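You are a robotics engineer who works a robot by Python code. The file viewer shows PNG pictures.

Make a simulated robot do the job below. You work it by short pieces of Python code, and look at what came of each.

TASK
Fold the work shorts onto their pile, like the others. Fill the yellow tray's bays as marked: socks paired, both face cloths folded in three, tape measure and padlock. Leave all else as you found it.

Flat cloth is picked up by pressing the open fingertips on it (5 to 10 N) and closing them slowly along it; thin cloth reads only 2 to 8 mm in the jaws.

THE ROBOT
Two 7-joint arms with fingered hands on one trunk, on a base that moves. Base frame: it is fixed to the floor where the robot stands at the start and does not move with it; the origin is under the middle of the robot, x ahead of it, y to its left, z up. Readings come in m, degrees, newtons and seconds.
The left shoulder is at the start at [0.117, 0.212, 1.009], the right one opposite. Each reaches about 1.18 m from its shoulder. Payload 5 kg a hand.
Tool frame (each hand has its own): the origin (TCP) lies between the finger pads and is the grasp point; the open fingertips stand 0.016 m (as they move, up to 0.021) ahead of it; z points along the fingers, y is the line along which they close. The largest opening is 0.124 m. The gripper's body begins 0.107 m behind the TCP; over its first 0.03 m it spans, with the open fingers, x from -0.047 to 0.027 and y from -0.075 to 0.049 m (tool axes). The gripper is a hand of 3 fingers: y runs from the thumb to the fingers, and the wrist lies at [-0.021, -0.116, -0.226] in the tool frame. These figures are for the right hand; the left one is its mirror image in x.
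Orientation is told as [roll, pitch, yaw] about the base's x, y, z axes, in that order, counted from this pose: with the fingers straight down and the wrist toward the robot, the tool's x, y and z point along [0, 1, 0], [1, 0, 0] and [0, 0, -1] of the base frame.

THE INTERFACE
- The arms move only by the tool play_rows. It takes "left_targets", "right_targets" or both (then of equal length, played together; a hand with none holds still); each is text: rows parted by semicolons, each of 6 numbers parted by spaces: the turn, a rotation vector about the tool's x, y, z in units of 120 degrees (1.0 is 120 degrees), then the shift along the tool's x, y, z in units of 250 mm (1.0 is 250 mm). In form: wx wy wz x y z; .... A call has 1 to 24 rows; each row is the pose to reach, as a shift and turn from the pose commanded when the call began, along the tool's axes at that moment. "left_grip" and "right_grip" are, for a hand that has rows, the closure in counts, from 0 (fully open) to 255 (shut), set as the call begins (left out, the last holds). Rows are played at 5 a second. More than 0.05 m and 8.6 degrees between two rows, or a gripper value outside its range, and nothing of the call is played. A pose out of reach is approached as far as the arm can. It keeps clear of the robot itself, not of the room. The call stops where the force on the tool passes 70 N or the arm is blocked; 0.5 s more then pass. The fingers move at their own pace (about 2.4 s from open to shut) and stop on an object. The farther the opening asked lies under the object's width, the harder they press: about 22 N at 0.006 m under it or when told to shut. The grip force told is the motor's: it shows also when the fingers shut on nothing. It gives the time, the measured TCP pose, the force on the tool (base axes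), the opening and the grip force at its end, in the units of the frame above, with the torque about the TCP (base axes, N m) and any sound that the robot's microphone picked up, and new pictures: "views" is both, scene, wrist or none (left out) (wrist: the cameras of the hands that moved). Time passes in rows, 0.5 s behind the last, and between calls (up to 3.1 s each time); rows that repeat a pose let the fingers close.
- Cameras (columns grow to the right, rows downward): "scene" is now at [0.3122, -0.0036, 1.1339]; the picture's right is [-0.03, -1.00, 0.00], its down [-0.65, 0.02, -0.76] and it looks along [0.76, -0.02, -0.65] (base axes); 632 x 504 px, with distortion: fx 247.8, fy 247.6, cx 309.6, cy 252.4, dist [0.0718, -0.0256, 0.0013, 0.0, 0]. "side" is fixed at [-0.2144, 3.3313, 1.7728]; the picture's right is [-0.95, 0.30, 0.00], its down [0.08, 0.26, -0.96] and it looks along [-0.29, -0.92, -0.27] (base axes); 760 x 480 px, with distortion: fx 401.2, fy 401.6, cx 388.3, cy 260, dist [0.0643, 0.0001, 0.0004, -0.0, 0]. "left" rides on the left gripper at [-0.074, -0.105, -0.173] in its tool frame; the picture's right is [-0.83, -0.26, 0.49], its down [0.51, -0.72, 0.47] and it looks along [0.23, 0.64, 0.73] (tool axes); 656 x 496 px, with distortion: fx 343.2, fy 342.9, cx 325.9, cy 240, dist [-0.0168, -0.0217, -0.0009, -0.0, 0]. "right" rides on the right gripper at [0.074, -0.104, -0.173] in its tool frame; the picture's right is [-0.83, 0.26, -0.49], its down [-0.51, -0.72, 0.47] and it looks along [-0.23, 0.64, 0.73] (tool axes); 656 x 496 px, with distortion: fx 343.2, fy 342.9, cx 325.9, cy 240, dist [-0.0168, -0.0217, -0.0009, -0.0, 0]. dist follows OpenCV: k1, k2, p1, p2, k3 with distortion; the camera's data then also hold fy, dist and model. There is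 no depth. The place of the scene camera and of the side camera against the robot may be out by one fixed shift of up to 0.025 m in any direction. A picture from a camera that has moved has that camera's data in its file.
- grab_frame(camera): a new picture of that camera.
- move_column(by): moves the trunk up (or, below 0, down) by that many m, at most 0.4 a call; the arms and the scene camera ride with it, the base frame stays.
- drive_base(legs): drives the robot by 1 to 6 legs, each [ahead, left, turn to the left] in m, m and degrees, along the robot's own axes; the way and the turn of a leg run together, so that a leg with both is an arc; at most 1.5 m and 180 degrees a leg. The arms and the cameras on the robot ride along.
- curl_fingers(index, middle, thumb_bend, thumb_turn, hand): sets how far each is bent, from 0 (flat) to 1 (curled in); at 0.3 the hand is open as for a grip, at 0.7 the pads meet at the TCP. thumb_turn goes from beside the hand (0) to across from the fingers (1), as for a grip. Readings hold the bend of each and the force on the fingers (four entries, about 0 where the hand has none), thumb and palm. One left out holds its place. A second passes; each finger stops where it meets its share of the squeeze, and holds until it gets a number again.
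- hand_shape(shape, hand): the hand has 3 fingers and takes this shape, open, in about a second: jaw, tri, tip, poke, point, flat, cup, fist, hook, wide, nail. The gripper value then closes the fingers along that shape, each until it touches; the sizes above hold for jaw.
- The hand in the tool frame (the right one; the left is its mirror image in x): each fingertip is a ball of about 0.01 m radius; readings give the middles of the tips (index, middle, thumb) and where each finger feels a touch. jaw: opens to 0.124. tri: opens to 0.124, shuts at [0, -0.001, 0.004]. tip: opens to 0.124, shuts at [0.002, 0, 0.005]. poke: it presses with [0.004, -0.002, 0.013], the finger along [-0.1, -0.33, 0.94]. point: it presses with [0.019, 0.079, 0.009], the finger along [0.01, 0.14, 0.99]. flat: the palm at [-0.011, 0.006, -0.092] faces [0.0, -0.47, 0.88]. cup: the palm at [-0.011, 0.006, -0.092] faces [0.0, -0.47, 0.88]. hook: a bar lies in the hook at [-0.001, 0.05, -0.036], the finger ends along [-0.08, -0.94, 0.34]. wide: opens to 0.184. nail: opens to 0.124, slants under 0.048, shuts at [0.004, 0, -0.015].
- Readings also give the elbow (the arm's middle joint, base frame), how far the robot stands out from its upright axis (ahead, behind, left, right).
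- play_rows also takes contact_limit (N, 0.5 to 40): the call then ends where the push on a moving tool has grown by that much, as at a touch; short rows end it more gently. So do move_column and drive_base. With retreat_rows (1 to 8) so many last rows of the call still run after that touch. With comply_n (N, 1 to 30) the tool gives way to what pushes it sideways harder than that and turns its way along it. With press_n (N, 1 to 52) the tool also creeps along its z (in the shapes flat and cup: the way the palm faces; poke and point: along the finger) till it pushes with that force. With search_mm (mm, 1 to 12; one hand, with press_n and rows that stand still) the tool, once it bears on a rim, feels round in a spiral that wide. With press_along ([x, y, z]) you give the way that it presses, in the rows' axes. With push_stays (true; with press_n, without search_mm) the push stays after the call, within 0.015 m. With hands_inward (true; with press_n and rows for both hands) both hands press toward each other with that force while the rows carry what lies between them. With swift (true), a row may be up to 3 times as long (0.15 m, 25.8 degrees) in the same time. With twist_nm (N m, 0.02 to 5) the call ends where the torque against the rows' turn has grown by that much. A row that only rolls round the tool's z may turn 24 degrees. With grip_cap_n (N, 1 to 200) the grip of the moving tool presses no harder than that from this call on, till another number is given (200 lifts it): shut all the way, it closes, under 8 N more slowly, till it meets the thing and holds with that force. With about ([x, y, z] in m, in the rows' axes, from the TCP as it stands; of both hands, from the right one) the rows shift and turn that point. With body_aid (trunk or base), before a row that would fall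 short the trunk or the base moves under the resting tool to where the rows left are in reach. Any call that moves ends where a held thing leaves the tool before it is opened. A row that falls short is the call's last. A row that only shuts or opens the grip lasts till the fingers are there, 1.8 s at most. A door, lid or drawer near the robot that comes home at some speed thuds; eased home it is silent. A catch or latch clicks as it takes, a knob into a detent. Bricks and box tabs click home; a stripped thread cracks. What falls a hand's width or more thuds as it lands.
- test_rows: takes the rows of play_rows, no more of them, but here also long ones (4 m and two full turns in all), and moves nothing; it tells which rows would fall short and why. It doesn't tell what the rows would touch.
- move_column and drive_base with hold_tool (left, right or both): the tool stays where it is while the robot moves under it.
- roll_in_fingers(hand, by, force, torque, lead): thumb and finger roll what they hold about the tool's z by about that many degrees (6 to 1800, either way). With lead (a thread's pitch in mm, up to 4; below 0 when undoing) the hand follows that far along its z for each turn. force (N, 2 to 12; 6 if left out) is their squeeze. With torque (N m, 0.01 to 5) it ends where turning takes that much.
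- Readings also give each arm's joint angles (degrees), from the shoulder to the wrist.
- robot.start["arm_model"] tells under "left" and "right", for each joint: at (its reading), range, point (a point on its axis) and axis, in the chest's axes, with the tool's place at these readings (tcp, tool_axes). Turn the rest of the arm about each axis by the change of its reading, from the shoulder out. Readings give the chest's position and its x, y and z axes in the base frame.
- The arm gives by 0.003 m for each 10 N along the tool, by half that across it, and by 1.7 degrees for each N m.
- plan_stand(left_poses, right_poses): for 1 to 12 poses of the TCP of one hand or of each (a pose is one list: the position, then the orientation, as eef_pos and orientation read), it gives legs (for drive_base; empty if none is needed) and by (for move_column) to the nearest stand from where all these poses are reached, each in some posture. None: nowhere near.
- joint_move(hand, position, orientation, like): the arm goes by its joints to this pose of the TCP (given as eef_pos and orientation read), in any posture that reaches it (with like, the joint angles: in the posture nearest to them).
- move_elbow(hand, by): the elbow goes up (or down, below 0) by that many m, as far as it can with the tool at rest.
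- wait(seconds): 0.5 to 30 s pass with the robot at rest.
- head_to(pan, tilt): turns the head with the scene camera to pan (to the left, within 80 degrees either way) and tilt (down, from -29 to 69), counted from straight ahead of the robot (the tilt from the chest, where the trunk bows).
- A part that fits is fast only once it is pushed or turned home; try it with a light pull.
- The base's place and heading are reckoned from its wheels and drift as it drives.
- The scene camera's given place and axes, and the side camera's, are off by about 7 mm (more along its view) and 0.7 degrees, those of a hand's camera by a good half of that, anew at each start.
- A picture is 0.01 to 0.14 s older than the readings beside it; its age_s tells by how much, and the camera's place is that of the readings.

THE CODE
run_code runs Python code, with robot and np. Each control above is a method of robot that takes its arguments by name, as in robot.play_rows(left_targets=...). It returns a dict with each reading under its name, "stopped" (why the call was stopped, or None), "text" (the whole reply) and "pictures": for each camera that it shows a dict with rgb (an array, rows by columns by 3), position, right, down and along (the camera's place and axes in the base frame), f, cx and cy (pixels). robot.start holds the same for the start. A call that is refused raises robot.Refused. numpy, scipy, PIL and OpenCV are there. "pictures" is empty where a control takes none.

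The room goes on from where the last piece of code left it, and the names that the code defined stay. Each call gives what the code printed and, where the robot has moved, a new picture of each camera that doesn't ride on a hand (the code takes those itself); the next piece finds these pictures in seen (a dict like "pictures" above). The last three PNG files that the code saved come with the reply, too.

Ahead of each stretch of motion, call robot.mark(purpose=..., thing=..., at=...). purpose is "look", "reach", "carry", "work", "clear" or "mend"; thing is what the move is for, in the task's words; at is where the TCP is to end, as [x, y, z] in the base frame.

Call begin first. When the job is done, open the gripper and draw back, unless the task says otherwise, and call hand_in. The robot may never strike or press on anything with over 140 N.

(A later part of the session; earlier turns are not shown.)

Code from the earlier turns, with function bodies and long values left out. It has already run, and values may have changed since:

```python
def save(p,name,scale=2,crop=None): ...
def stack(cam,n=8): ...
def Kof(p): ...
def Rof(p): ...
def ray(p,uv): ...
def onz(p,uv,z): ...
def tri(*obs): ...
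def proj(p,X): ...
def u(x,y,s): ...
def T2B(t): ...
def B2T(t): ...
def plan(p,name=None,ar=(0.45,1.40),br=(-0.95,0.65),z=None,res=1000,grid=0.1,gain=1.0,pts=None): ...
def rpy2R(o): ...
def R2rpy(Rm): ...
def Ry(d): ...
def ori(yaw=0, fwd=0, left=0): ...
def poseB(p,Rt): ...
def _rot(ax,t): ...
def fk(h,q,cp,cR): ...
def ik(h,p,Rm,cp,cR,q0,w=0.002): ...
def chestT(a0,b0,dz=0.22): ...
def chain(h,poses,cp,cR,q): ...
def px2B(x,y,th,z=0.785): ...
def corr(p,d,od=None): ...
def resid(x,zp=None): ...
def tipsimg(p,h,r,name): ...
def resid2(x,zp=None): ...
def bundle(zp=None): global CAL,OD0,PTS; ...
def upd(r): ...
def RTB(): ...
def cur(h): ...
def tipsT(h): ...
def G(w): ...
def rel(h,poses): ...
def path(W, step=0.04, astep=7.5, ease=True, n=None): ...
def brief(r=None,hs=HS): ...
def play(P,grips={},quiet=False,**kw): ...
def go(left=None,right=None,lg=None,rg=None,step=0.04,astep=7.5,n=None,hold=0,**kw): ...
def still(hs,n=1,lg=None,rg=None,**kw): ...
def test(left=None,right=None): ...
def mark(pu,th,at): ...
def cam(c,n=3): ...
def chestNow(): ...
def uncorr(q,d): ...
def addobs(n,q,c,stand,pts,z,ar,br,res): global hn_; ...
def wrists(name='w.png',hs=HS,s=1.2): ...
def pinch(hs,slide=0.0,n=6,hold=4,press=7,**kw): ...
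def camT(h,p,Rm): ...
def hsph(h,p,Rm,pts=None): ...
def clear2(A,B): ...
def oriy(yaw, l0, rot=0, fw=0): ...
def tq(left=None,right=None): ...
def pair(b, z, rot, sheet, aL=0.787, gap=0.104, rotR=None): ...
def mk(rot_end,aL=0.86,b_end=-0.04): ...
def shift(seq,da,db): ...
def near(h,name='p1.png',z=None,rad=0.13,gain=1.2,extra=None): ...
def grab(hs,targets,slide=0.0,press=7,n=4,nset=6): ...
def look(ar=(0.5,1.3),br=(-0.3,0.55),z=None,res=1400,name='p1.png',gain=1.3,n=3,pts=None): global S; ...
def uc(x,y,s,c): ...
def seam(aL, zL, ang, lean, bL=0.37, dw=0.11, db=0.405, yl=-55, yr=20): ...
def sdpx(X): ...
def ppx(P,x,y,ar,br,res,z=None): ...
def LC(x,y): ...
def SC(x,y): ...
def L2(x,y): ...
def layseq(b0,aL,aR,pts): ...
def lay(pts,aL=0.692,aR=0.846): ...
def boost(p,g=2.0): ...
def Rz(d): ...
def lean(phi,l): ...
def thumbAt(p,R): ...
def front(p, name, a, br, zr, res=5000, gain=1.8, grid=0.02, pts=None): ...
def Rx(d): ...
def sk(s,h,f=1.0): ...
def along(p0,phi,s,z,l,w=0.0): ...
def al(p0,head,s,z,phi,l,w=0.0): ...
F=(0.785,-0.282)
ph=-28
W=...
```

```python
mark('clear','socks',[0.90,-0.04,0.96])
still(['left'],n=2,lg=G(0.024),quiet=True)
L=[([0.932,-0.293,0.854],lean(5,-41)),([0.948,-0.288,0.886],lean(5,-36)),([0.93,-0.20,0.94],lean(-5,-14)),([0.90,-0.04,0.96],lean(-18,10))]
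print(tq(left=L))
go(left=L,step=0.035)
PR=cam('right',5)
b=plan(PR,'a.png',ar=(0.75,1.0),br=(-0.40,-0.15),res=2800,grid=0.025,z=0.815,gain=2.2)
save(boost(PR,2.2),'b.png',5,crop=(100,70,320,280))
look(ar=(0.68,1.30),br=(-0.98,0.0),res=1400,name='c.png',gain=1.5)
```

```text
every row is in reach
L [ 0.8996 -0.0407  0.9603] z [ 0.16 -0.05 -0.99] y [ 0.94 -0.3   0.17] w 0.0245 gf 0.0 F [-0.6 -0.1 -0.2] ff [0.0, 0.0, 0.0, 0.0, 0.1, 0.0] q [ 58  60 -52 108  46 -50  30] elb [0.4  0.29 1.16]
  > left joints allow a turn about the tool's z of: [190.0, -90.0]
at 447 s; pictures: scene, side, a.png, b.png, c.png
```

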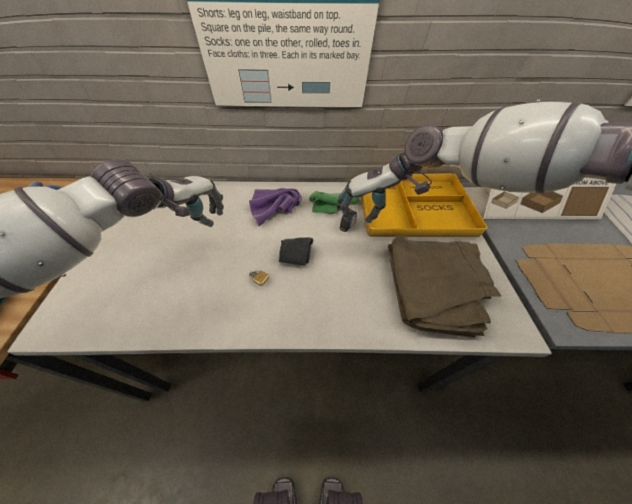

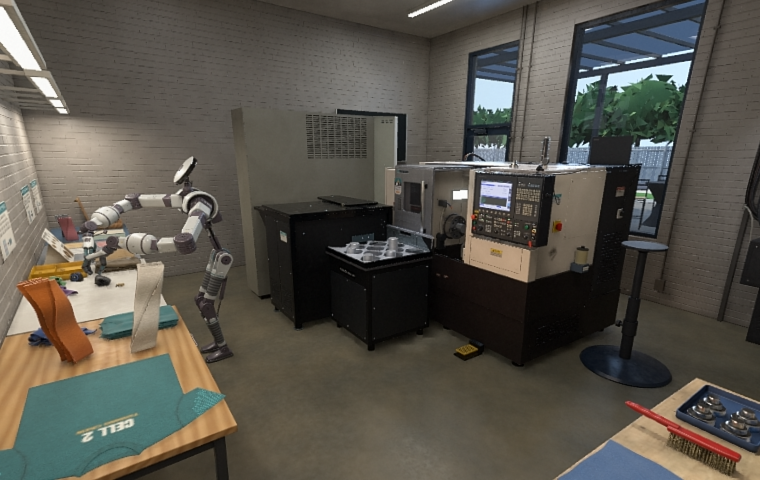

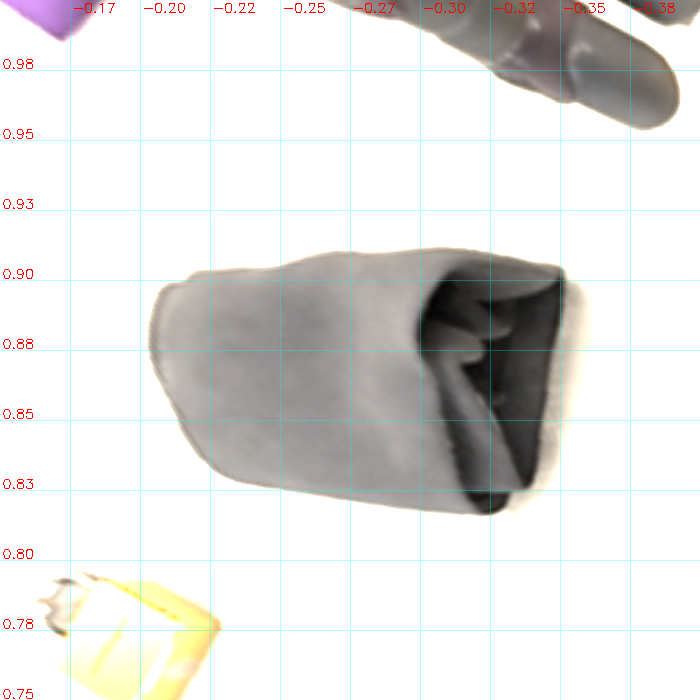

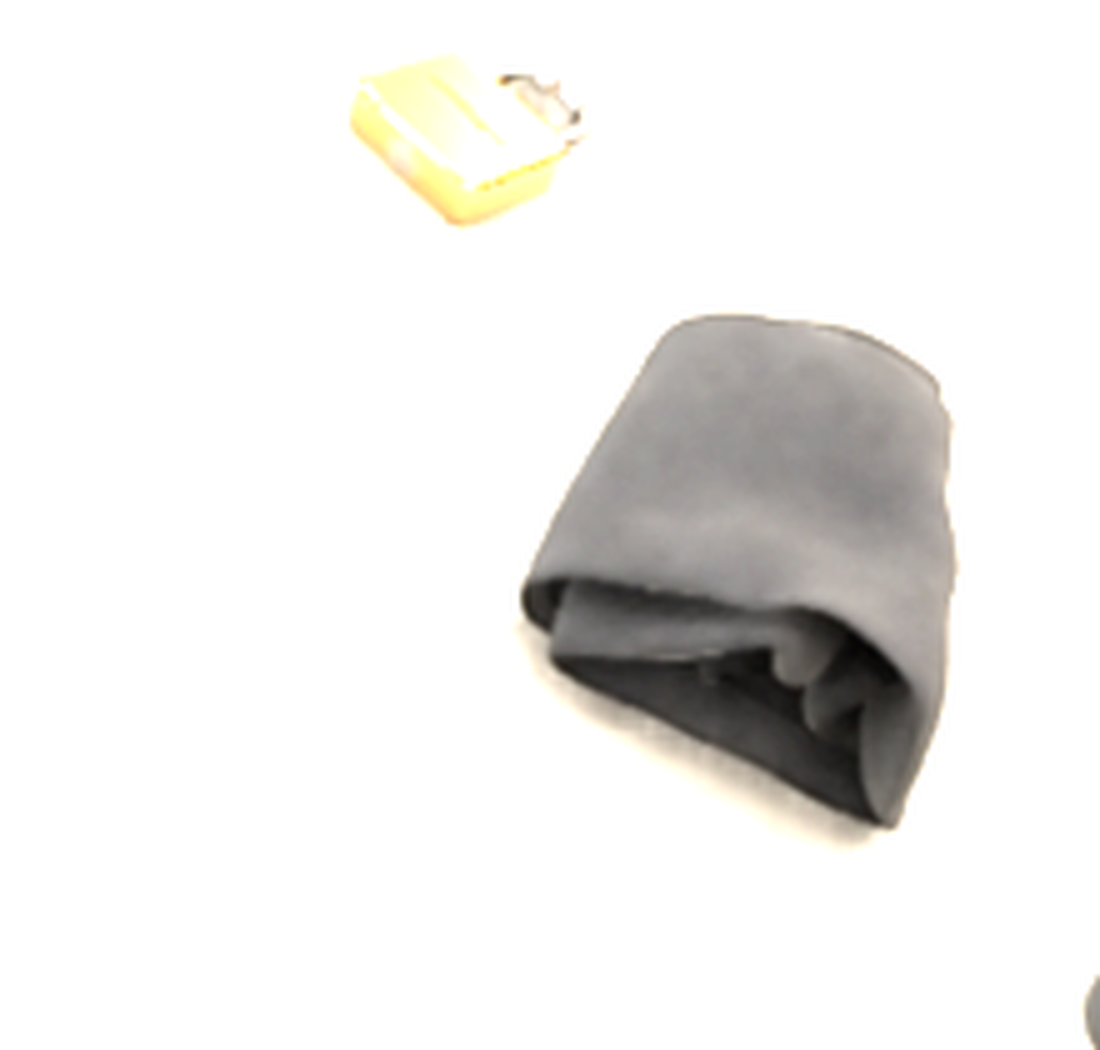

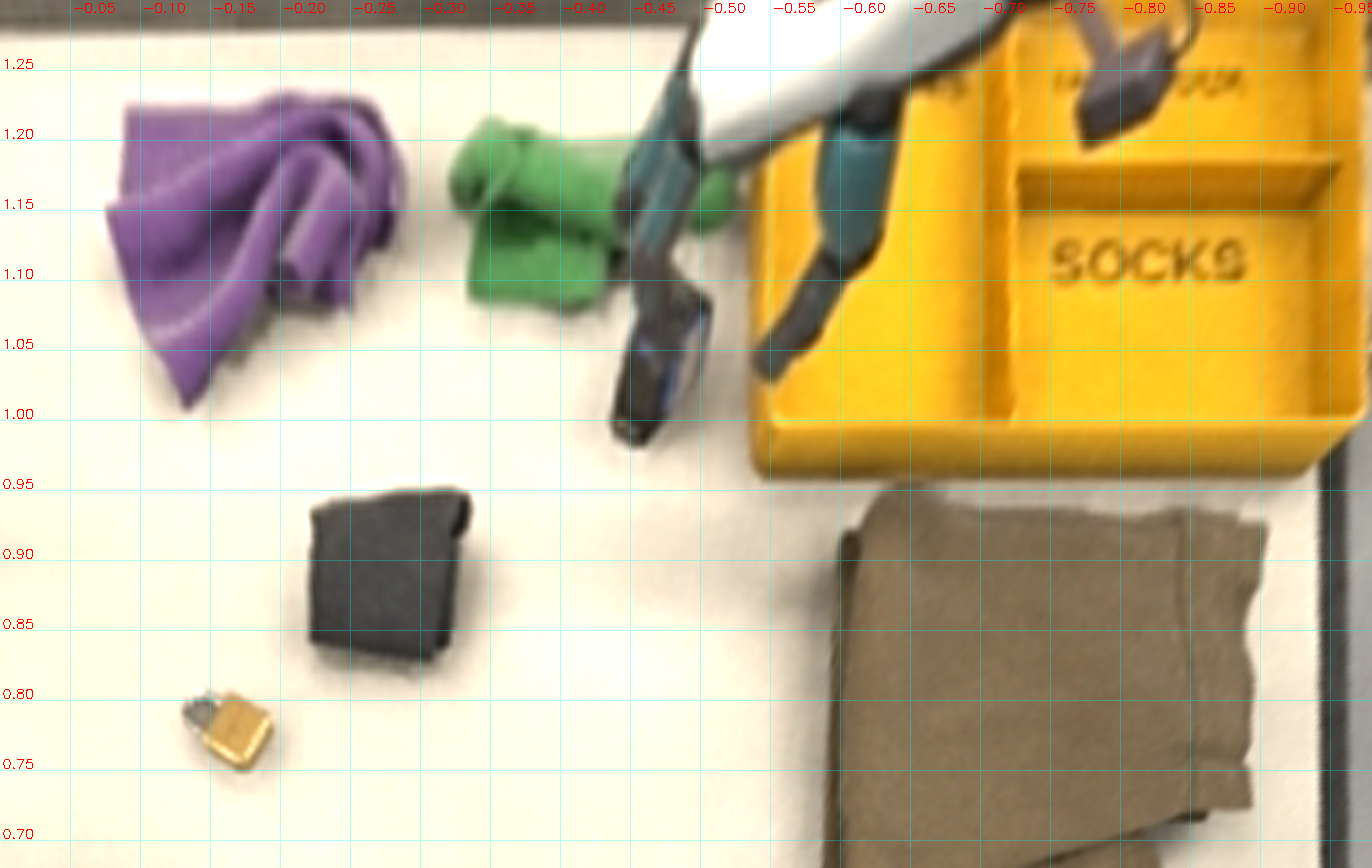

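```python
print(tq(right=[([0.865,-0.286,0.90],ori(0)),([0.865,-0.286,0.812],ori(0)),([0.88,-0.33,0.95],ori(0)),([1.055,-0.82,0.93],ori(0)),([1.055,-0.82,0.82],ori(0))]))
mark('reach','socks',[0.865,-0.286,0.812])
go(right=[([0.875,-0.34,0.935],ori(20)),([0.865,-0.286,0.885],ori(0))],rg=G(0.108))
near('right','a.png',z=0.82,rad=0.1,gain=1.8)
look(ar=(0.70,1.05),br=(-0.45,-0.1),res=2000,name='c.png',gain=1.8,z=0.82,pts=tipsT('right'))
```

```text
every row is in reach
R [ 0.8654 -0.2854  0.8855] z [-0. -0. -1.] y [ 1.  0. -0.] w 0.1078 gf 0.0 F [-0.3 -0.3 -0.4] ff [0.0, 0.1, 0.0, 0.0, 0.1, 0.0] q [ 100   24 -111  103   39  -68   97] elb [ 0.65 -0.7   1.28]
  > right joints allow a turn about the tool's z of: [100.0, -60.0]
at 450 s; pictures: scene, side, a.png, c.png
```

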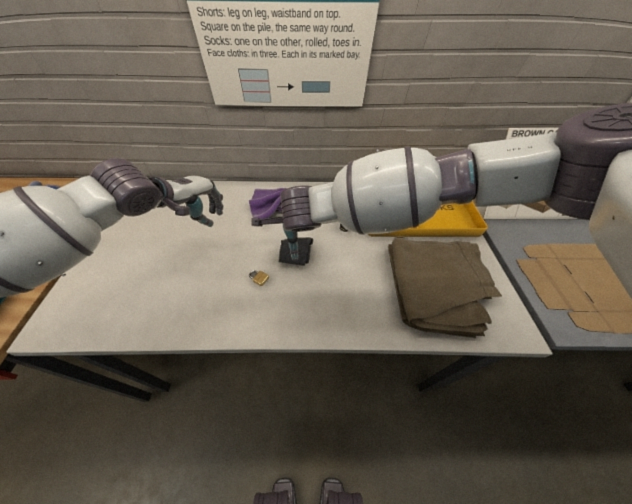

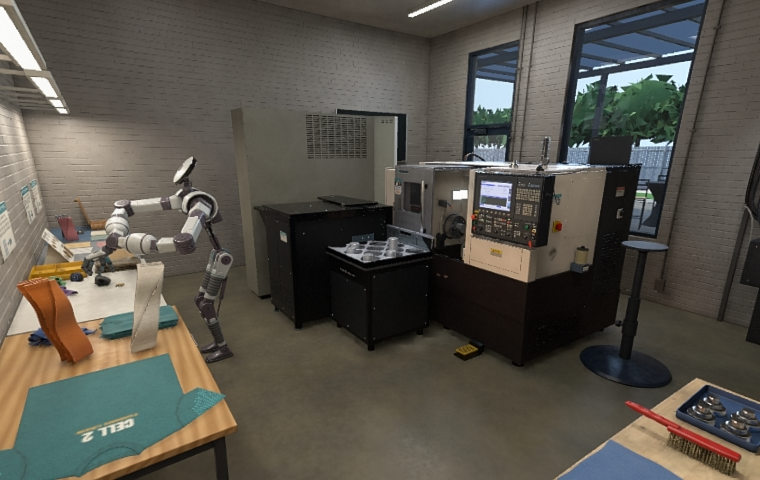

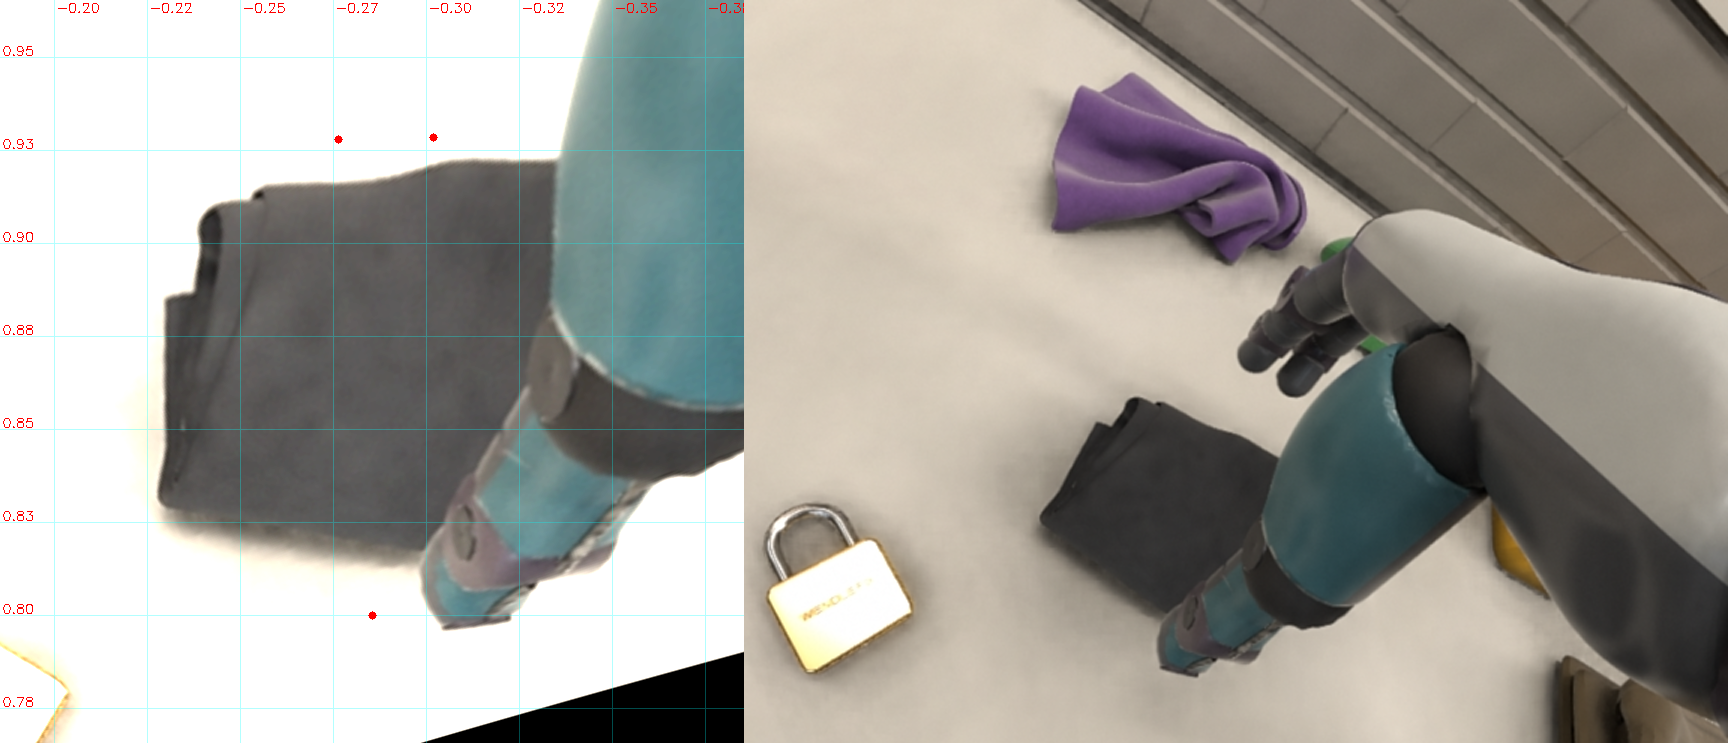

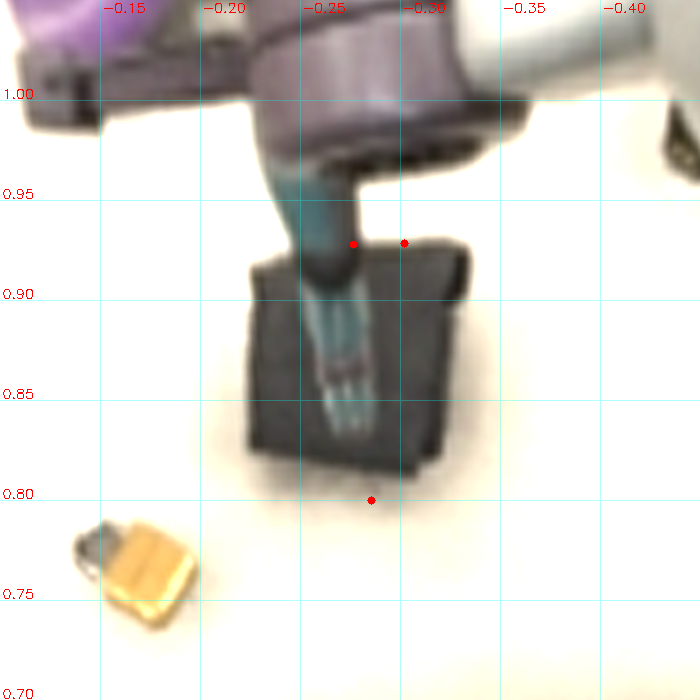

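```python
go(right=[([0.869,-0.285,0.835],ori(0))],quiet=True)
go(right=[([0.869,-0.285,0.813],ori(0))],contact_limit=3,step=0.012)
still(['right'],n=7,rg=G(0.034))
save(boost(cam('right',5),2.0),'a.png',2.5,crop=(100,170,460,490))
save(boost(cam('left',5),2.2),'b.png',1.5)
S=cam('scene',5); save(boost(S,1.8),'c.png',8,crop=(245,200,345,290))
```

```text
R [ 0.8687 -0.2848  0.8117] z [-0.    0.01 -1.  ] y [ 1.   -0.01 -0.  ] w 0.1078 gf 0.0 F [-0.1 -0.1  0. ] ff [0.0, 0.0, 0.1, 0.0, 0.0, 0.0] q [  95   23 -113   97   34  -64   99] elb [ 0.65 -0.69  1.23]
  > right joints allow a turn about the tool's z of: [110.0, -60.0]
R [ 0.8687 -0.2846  0.8122] z [-0.    0.01 -1.  ] y [ 1.   -0.01 -0.  ] w 0.0224 gf 1.5 F [ 0.1 -0.   0.8] ff [0.0, 0.1, 0.0, 0.0, 0.0, 0.0] q [  95   23 -113   97   34  -64   99] elb [ 0.65 -0.69  1.23]
  > left_mean force: [-0.21, 0.01, -0.3]
  > right_mean force: [-0.18, 0.02, 0.39]
  > right joints allow a turn about the tool's z of: [110.0, -60.0]
at 455 s; pictures: scene, side, a.png, b.png, c.png
```

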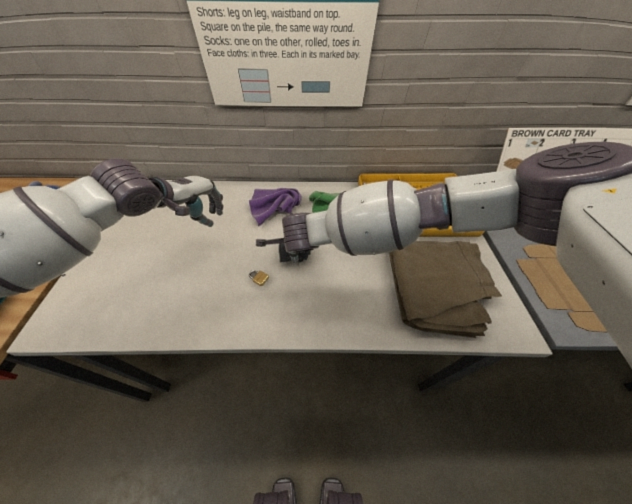

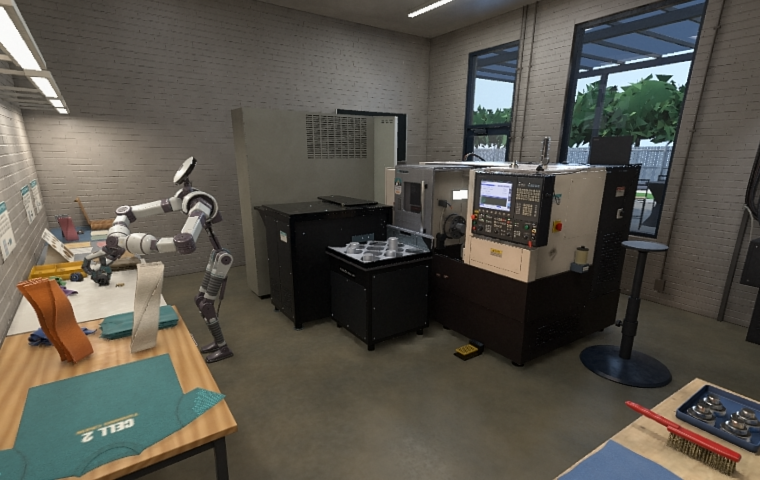

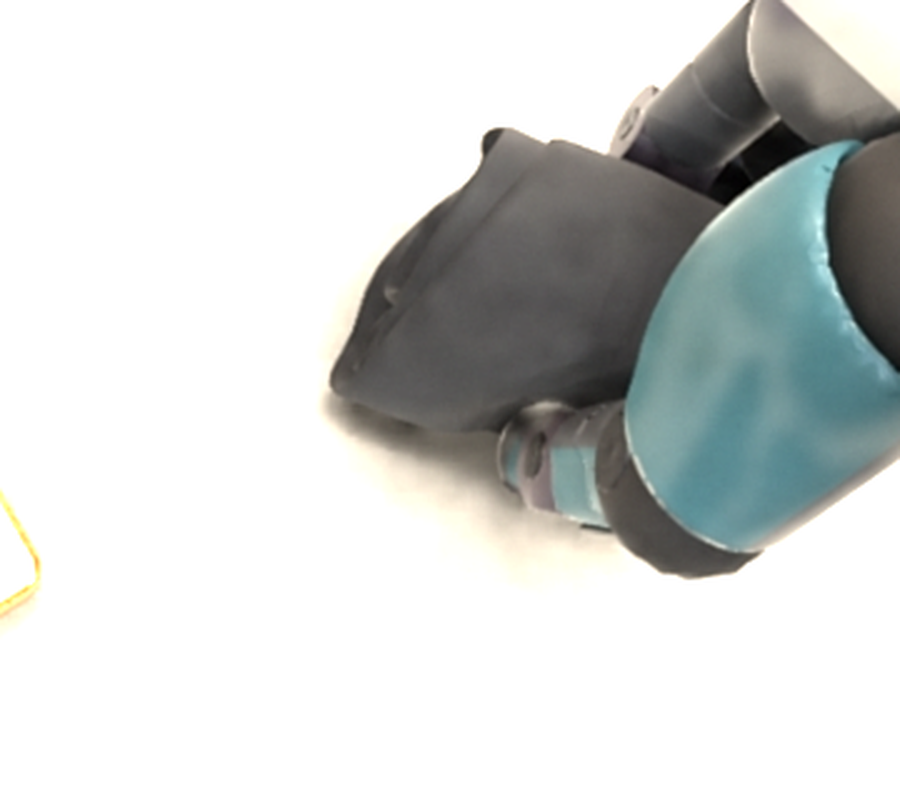

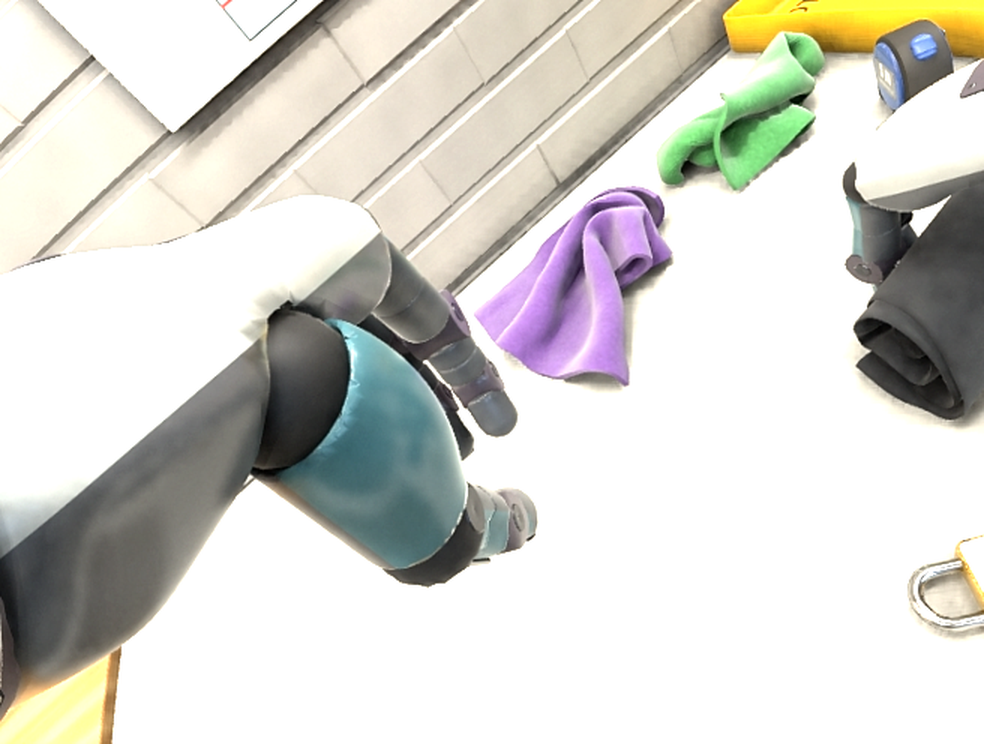

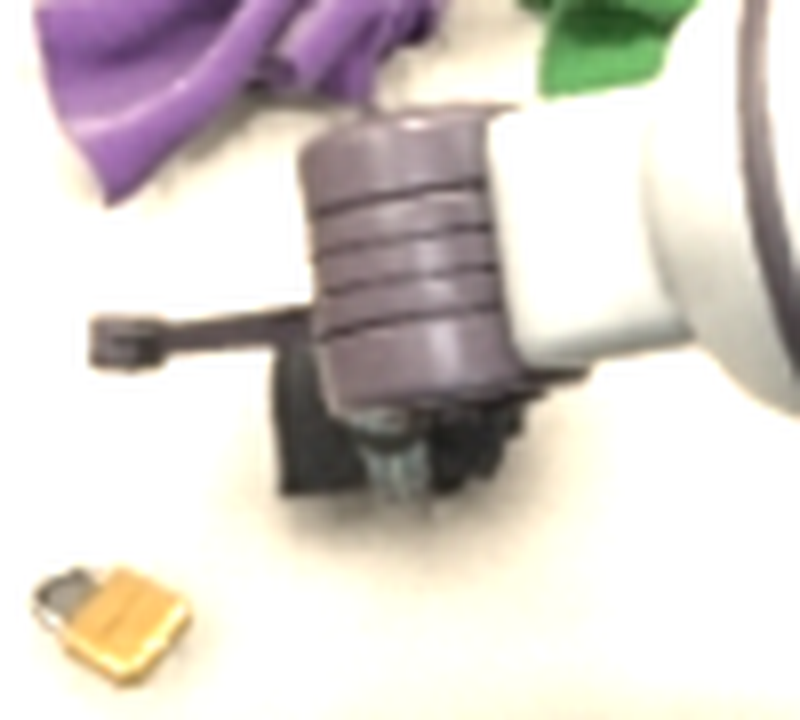

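```python
mark('carry','socks',[1.055,-0.82,0.82])
go(right=[([0.869,-0.287,0.87],ori(0))],step=0.015)
save(boost(cam('right',5),2.0),'a.png',2.5,crop=(100,170,460,490))
save(boost(cam('left',5),2.2),'b.png',3,crop=(400,40,656,340))
S=cam('scene',5); save(boost(S,1.8),'c.png',8,crop=(245,190,345,290))
```

```text
R [ 0.8689 -0.287   0.8701] z [ 0.  0. -1.] y [1. 0. 0.] w 0.017 gf 0.5 F [-0.1  0.3 -0.5] ff [0.0, 0.0, 0.0, 0.1, 0.0, 0.0] q [  99   24 -112  102   38  -66   97] elb [ 0.65 -0.7   1.27]
  > right joints allow a turn about the tool's z of: [110.0, -60.0]
at 457 s; pictures: scene, side, a.png, b.png, c.png
```

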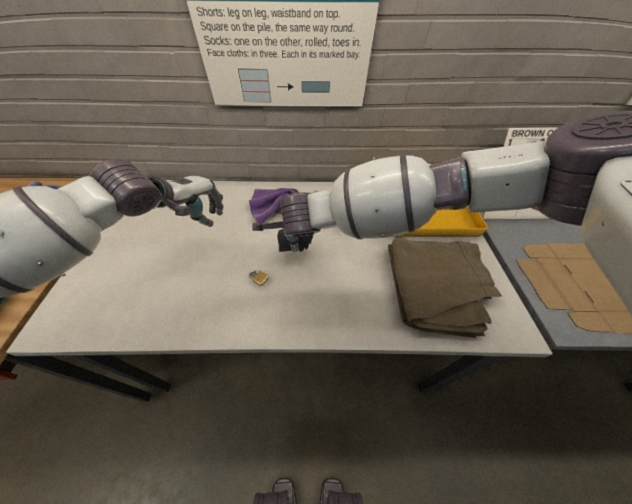

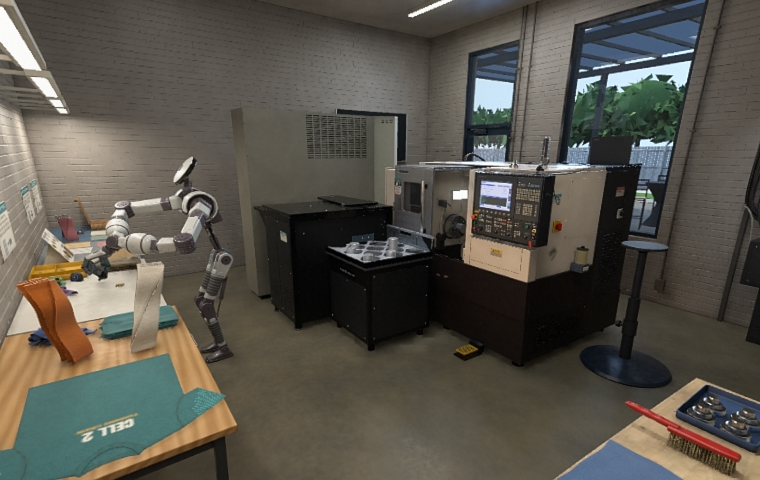

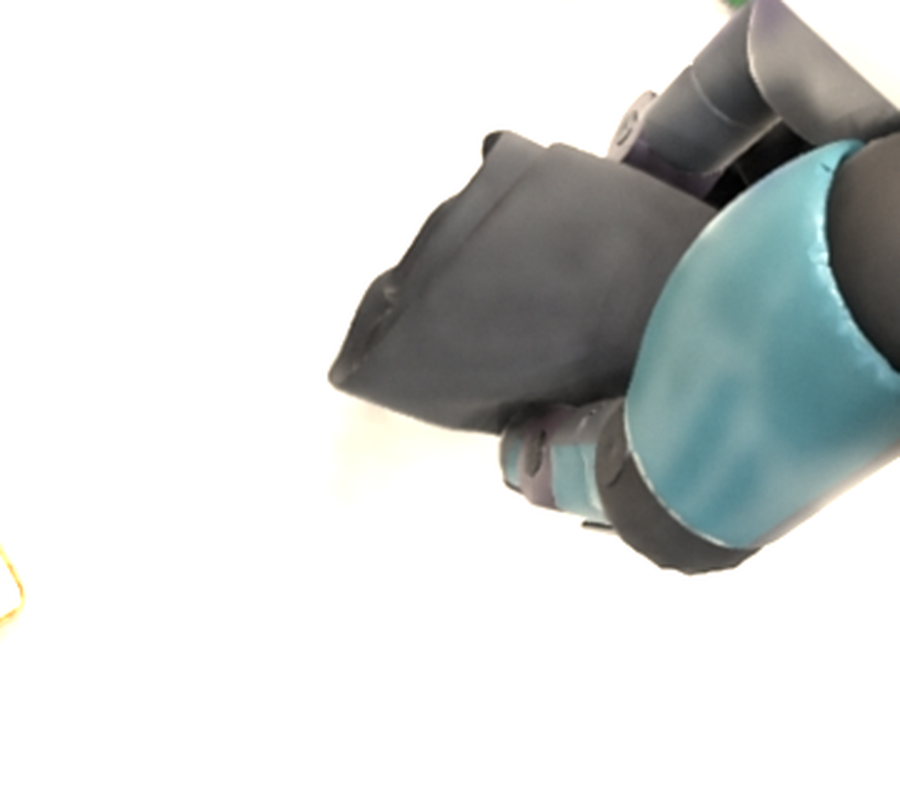

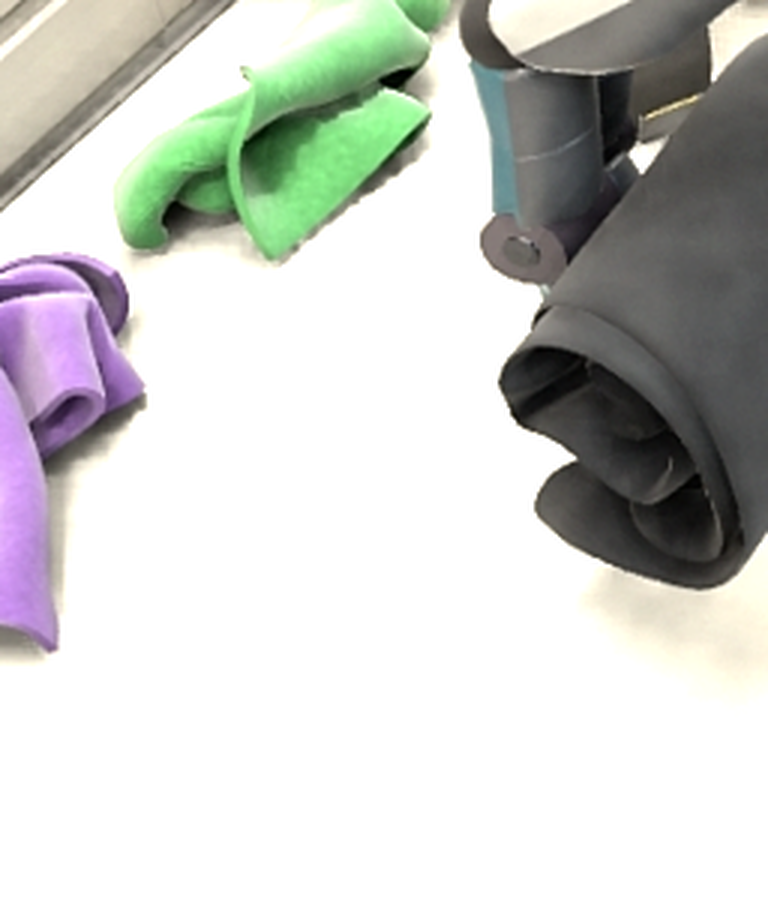

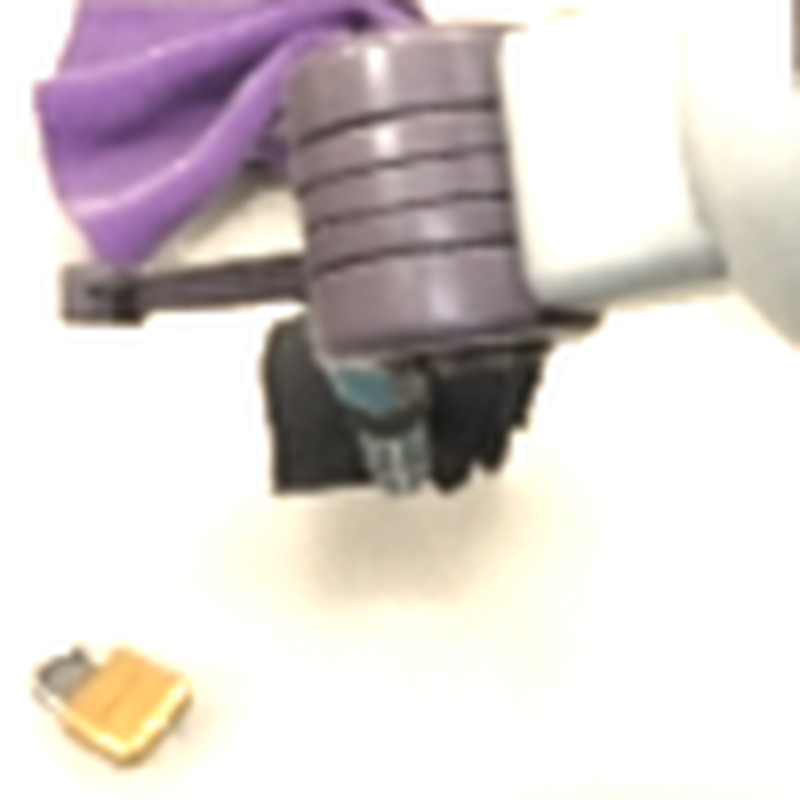

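```python
go(right=[([0.885,-0.34,0.93],ori(0)),([1.01,-0.70,0.935],ori(0)),([1.048,-0.815,0.895],ori(0))],step=0.03)
near('right','a.png',z=0.80,rad=0.16,gain=1.1)
look(ar=(0.9,1.3),br=(-1.0,-0.5),res=1600,name='c.png',gain=1.3,pts=tipsT('right'))
```

```text
R [ 1.0482 -0.8152  0.8975] z [ 0.   -0.01 -1.  ] y [ 1.   -0.01  0.  ] w 0.0163 gf 0.4 F [-0.  -0.1 -0.5] ff [0.0, 0.0, 0.0, 0.0, 0.0, 0.0] q [ 103   51 -115   65   84  -29   24] elb [ 0.53 -0.89  1.31]
  > right joints allow a turn about the tool's z of: [120.0, 0.0]
at 462 s; pictures: scene, side, a.png, c.png
```

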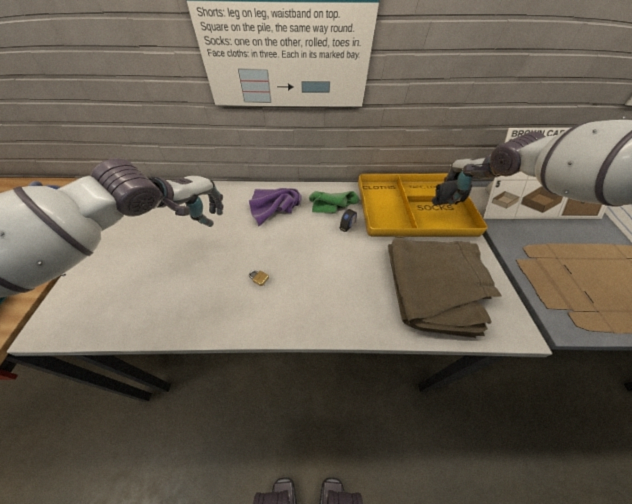

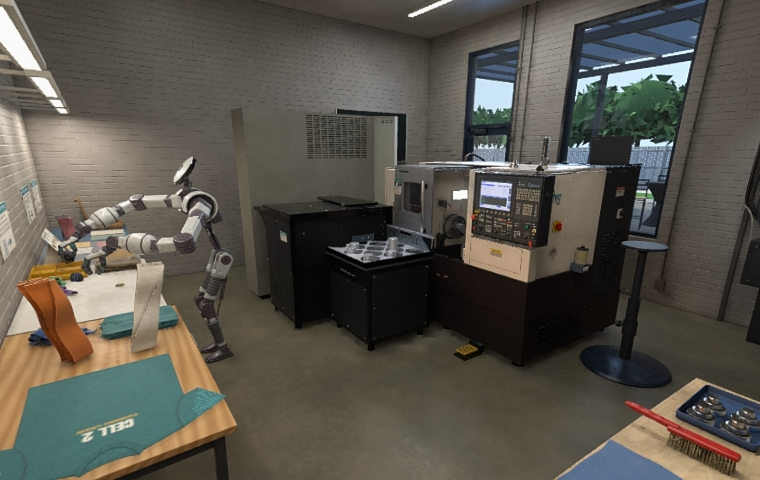

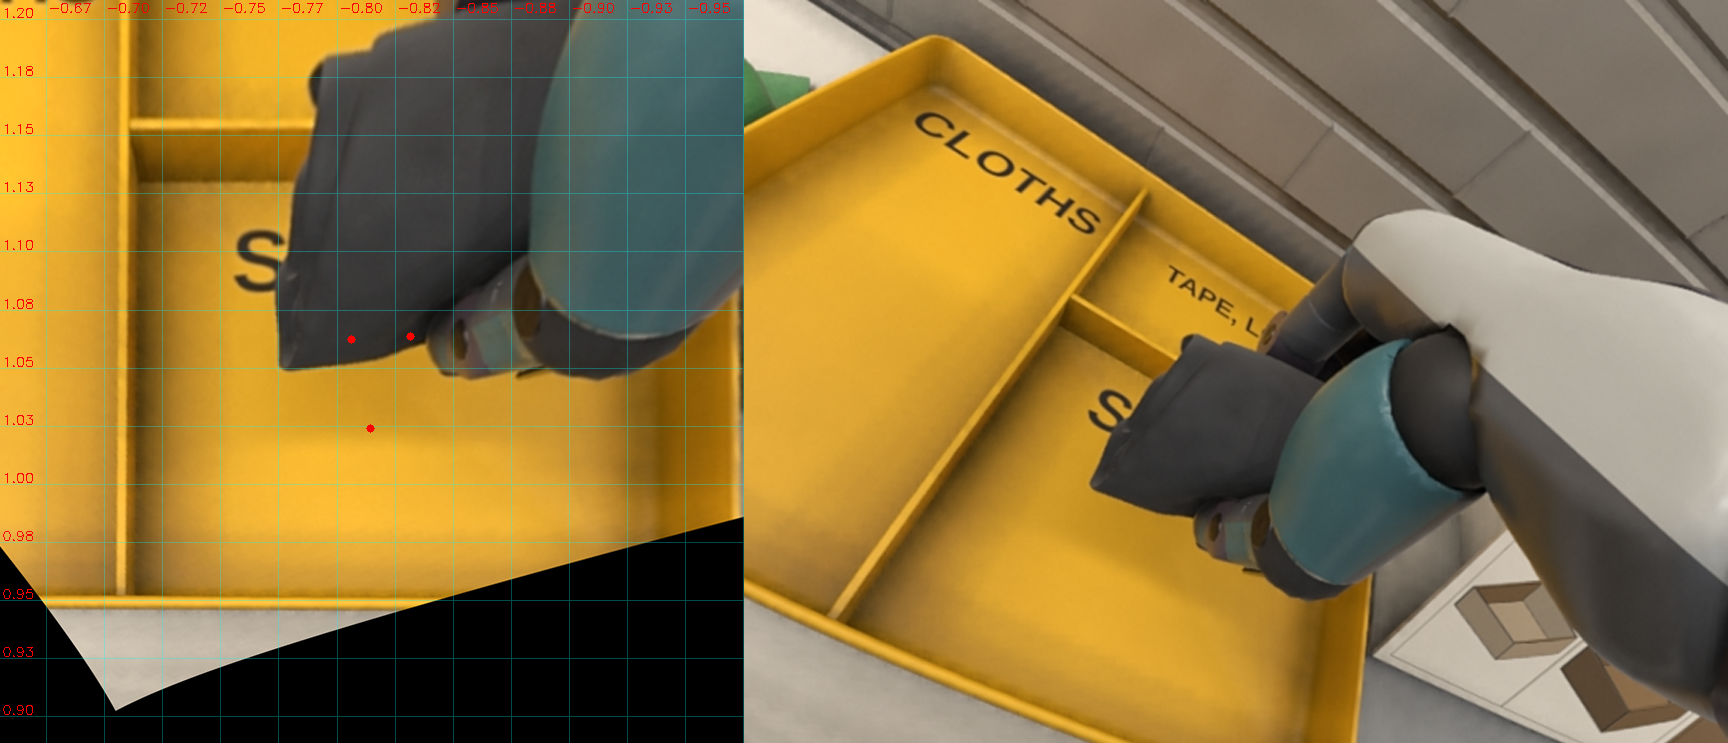

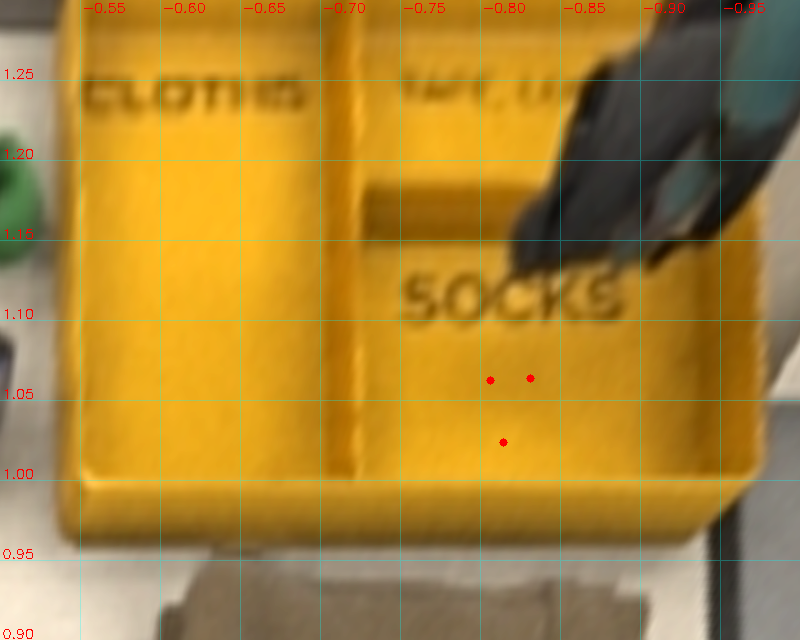

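```python
P_tray=cam('right',5)
go(right=[([1.039,-0.822,0.84],ori(0))],step=0.02,quiet=True)
go(right=[([1.039,-0.822,0.814],ori(0))],contact_limit=2.5,step=0.01)
mark('clear','socks',[1.039,-0.822,0.93])
p,_=cur('right')
go(right=[([p[0],p[1],p[2]+0.001],ori(0))],rg=G(0.104),hold=6)
near('right','a.png',z=0.82,rad=0.12,gain=1.3)
S=cam('scene',5); save(boost(S,1.6),'c.png',7,crop=(380,150,510,250))
```

```text
R [ 1.0391 -0.8212  0.815 ] z [ 0.  0. -1.] y [1.   0.01 0.  ] w 0.0163 gf 0.8 F [-0.1  0.   1. ] ff [0.1, 0.1, 0.1, 0.1, 0.0, 0.1] q [  95   48 -114   59   87  -23   21] elb [ 0.54 -0.87  1.26]
  > right joints allow a turn about the tool's z of: [0.0, 0.0]
R [ 1.0389 -0.8214  0.8153] z [-0.01  0.   -1.  ] y [ 1.   -0.01 -0.01] w 0.102 gf 0.1 F [0. 0. 0.] ff [0.0, 0.1, 0.0, 0.0, 0.0, 0.1] q [  96   48 -114   59   87  -24   21] elb [ 0.54 -0.87  1.26]
  > left_mean force: [-0.36, -0.04, -0.29]
  > right_mean force: [0.0, -0.02, -0.04]
  > right joints allow a turn about the tool's z of: [0.0, 0.0]
at 466 s; pictures: scene, side, a.png, c.png
```

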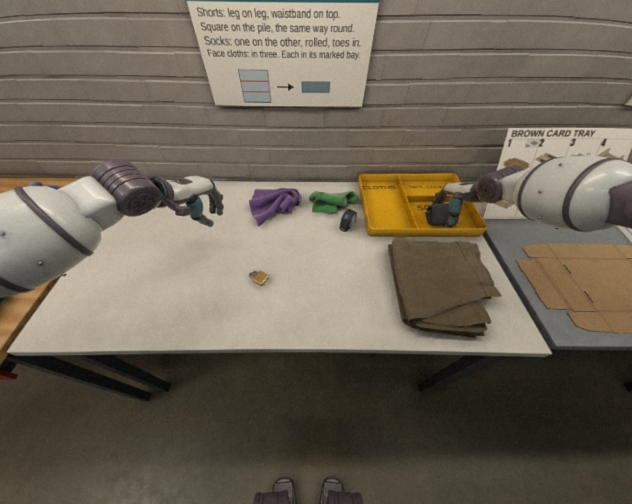

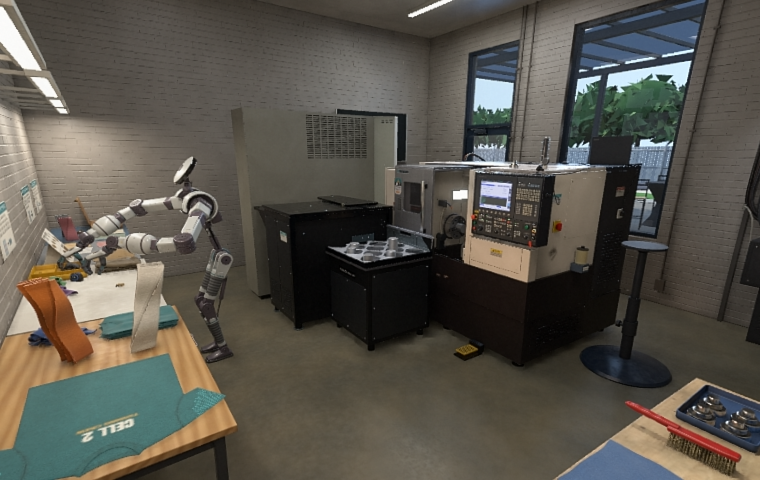

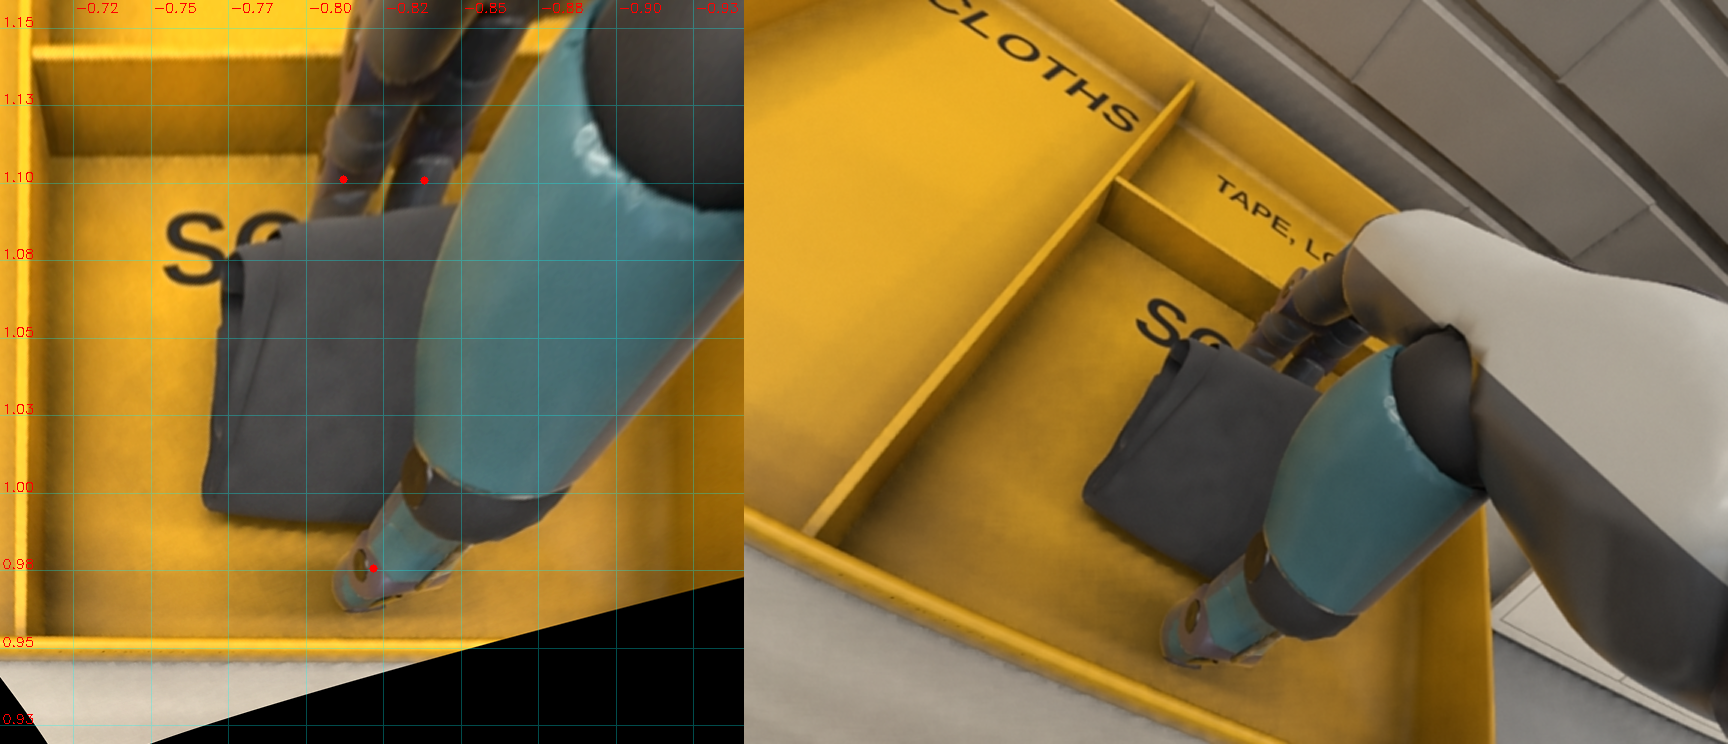

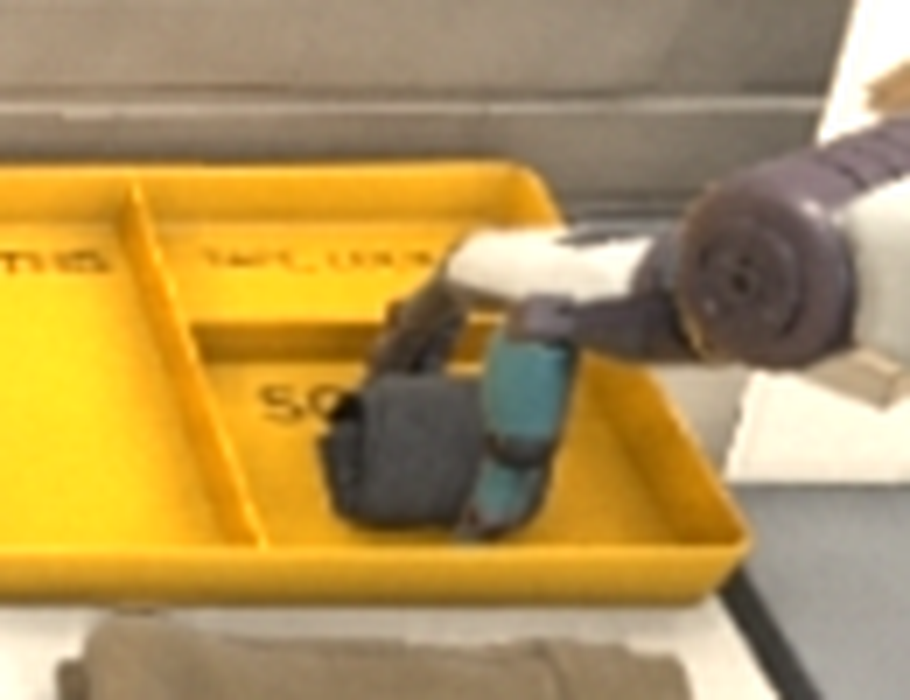

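```python
go(right=[([1.037,-0.82,0.90],ori(0)),([1.02,-0.75,0.96],ori(0)),([1.0,-0.52,0.985],ori(10))],step=0.035)
PL=cam('left',5); PR=cam('right',5)
save(boost(PL,1.4),'a.png',3.5,crop=(300,0,600,280))
save(boost(PR,1.4),'b.png',1.8)
look(ar=(0.9,1.3),br=(-1.0,0.0),res=1400,name='c.png',gain=1.3)
```

```text
R [ 0.9982 -0.5205  0.9841] z [ 0. -0. -1.] y [0.98 0.18 0.  ] w 0.102 gf 0.1 F [-0.2 -0.  -0.1] ff [0.0, 0.1, 0.0, 0.0, 0.0, 0.0] q [ 112   43 -115   92   62  -43   56] elb [ 0.58 -0.84  1.36]
  > right joints allow a turn about the tool's z of: [150.0, -180.0]
at 470 s; pictures: scene, side, a.png, b.png, c.png
```

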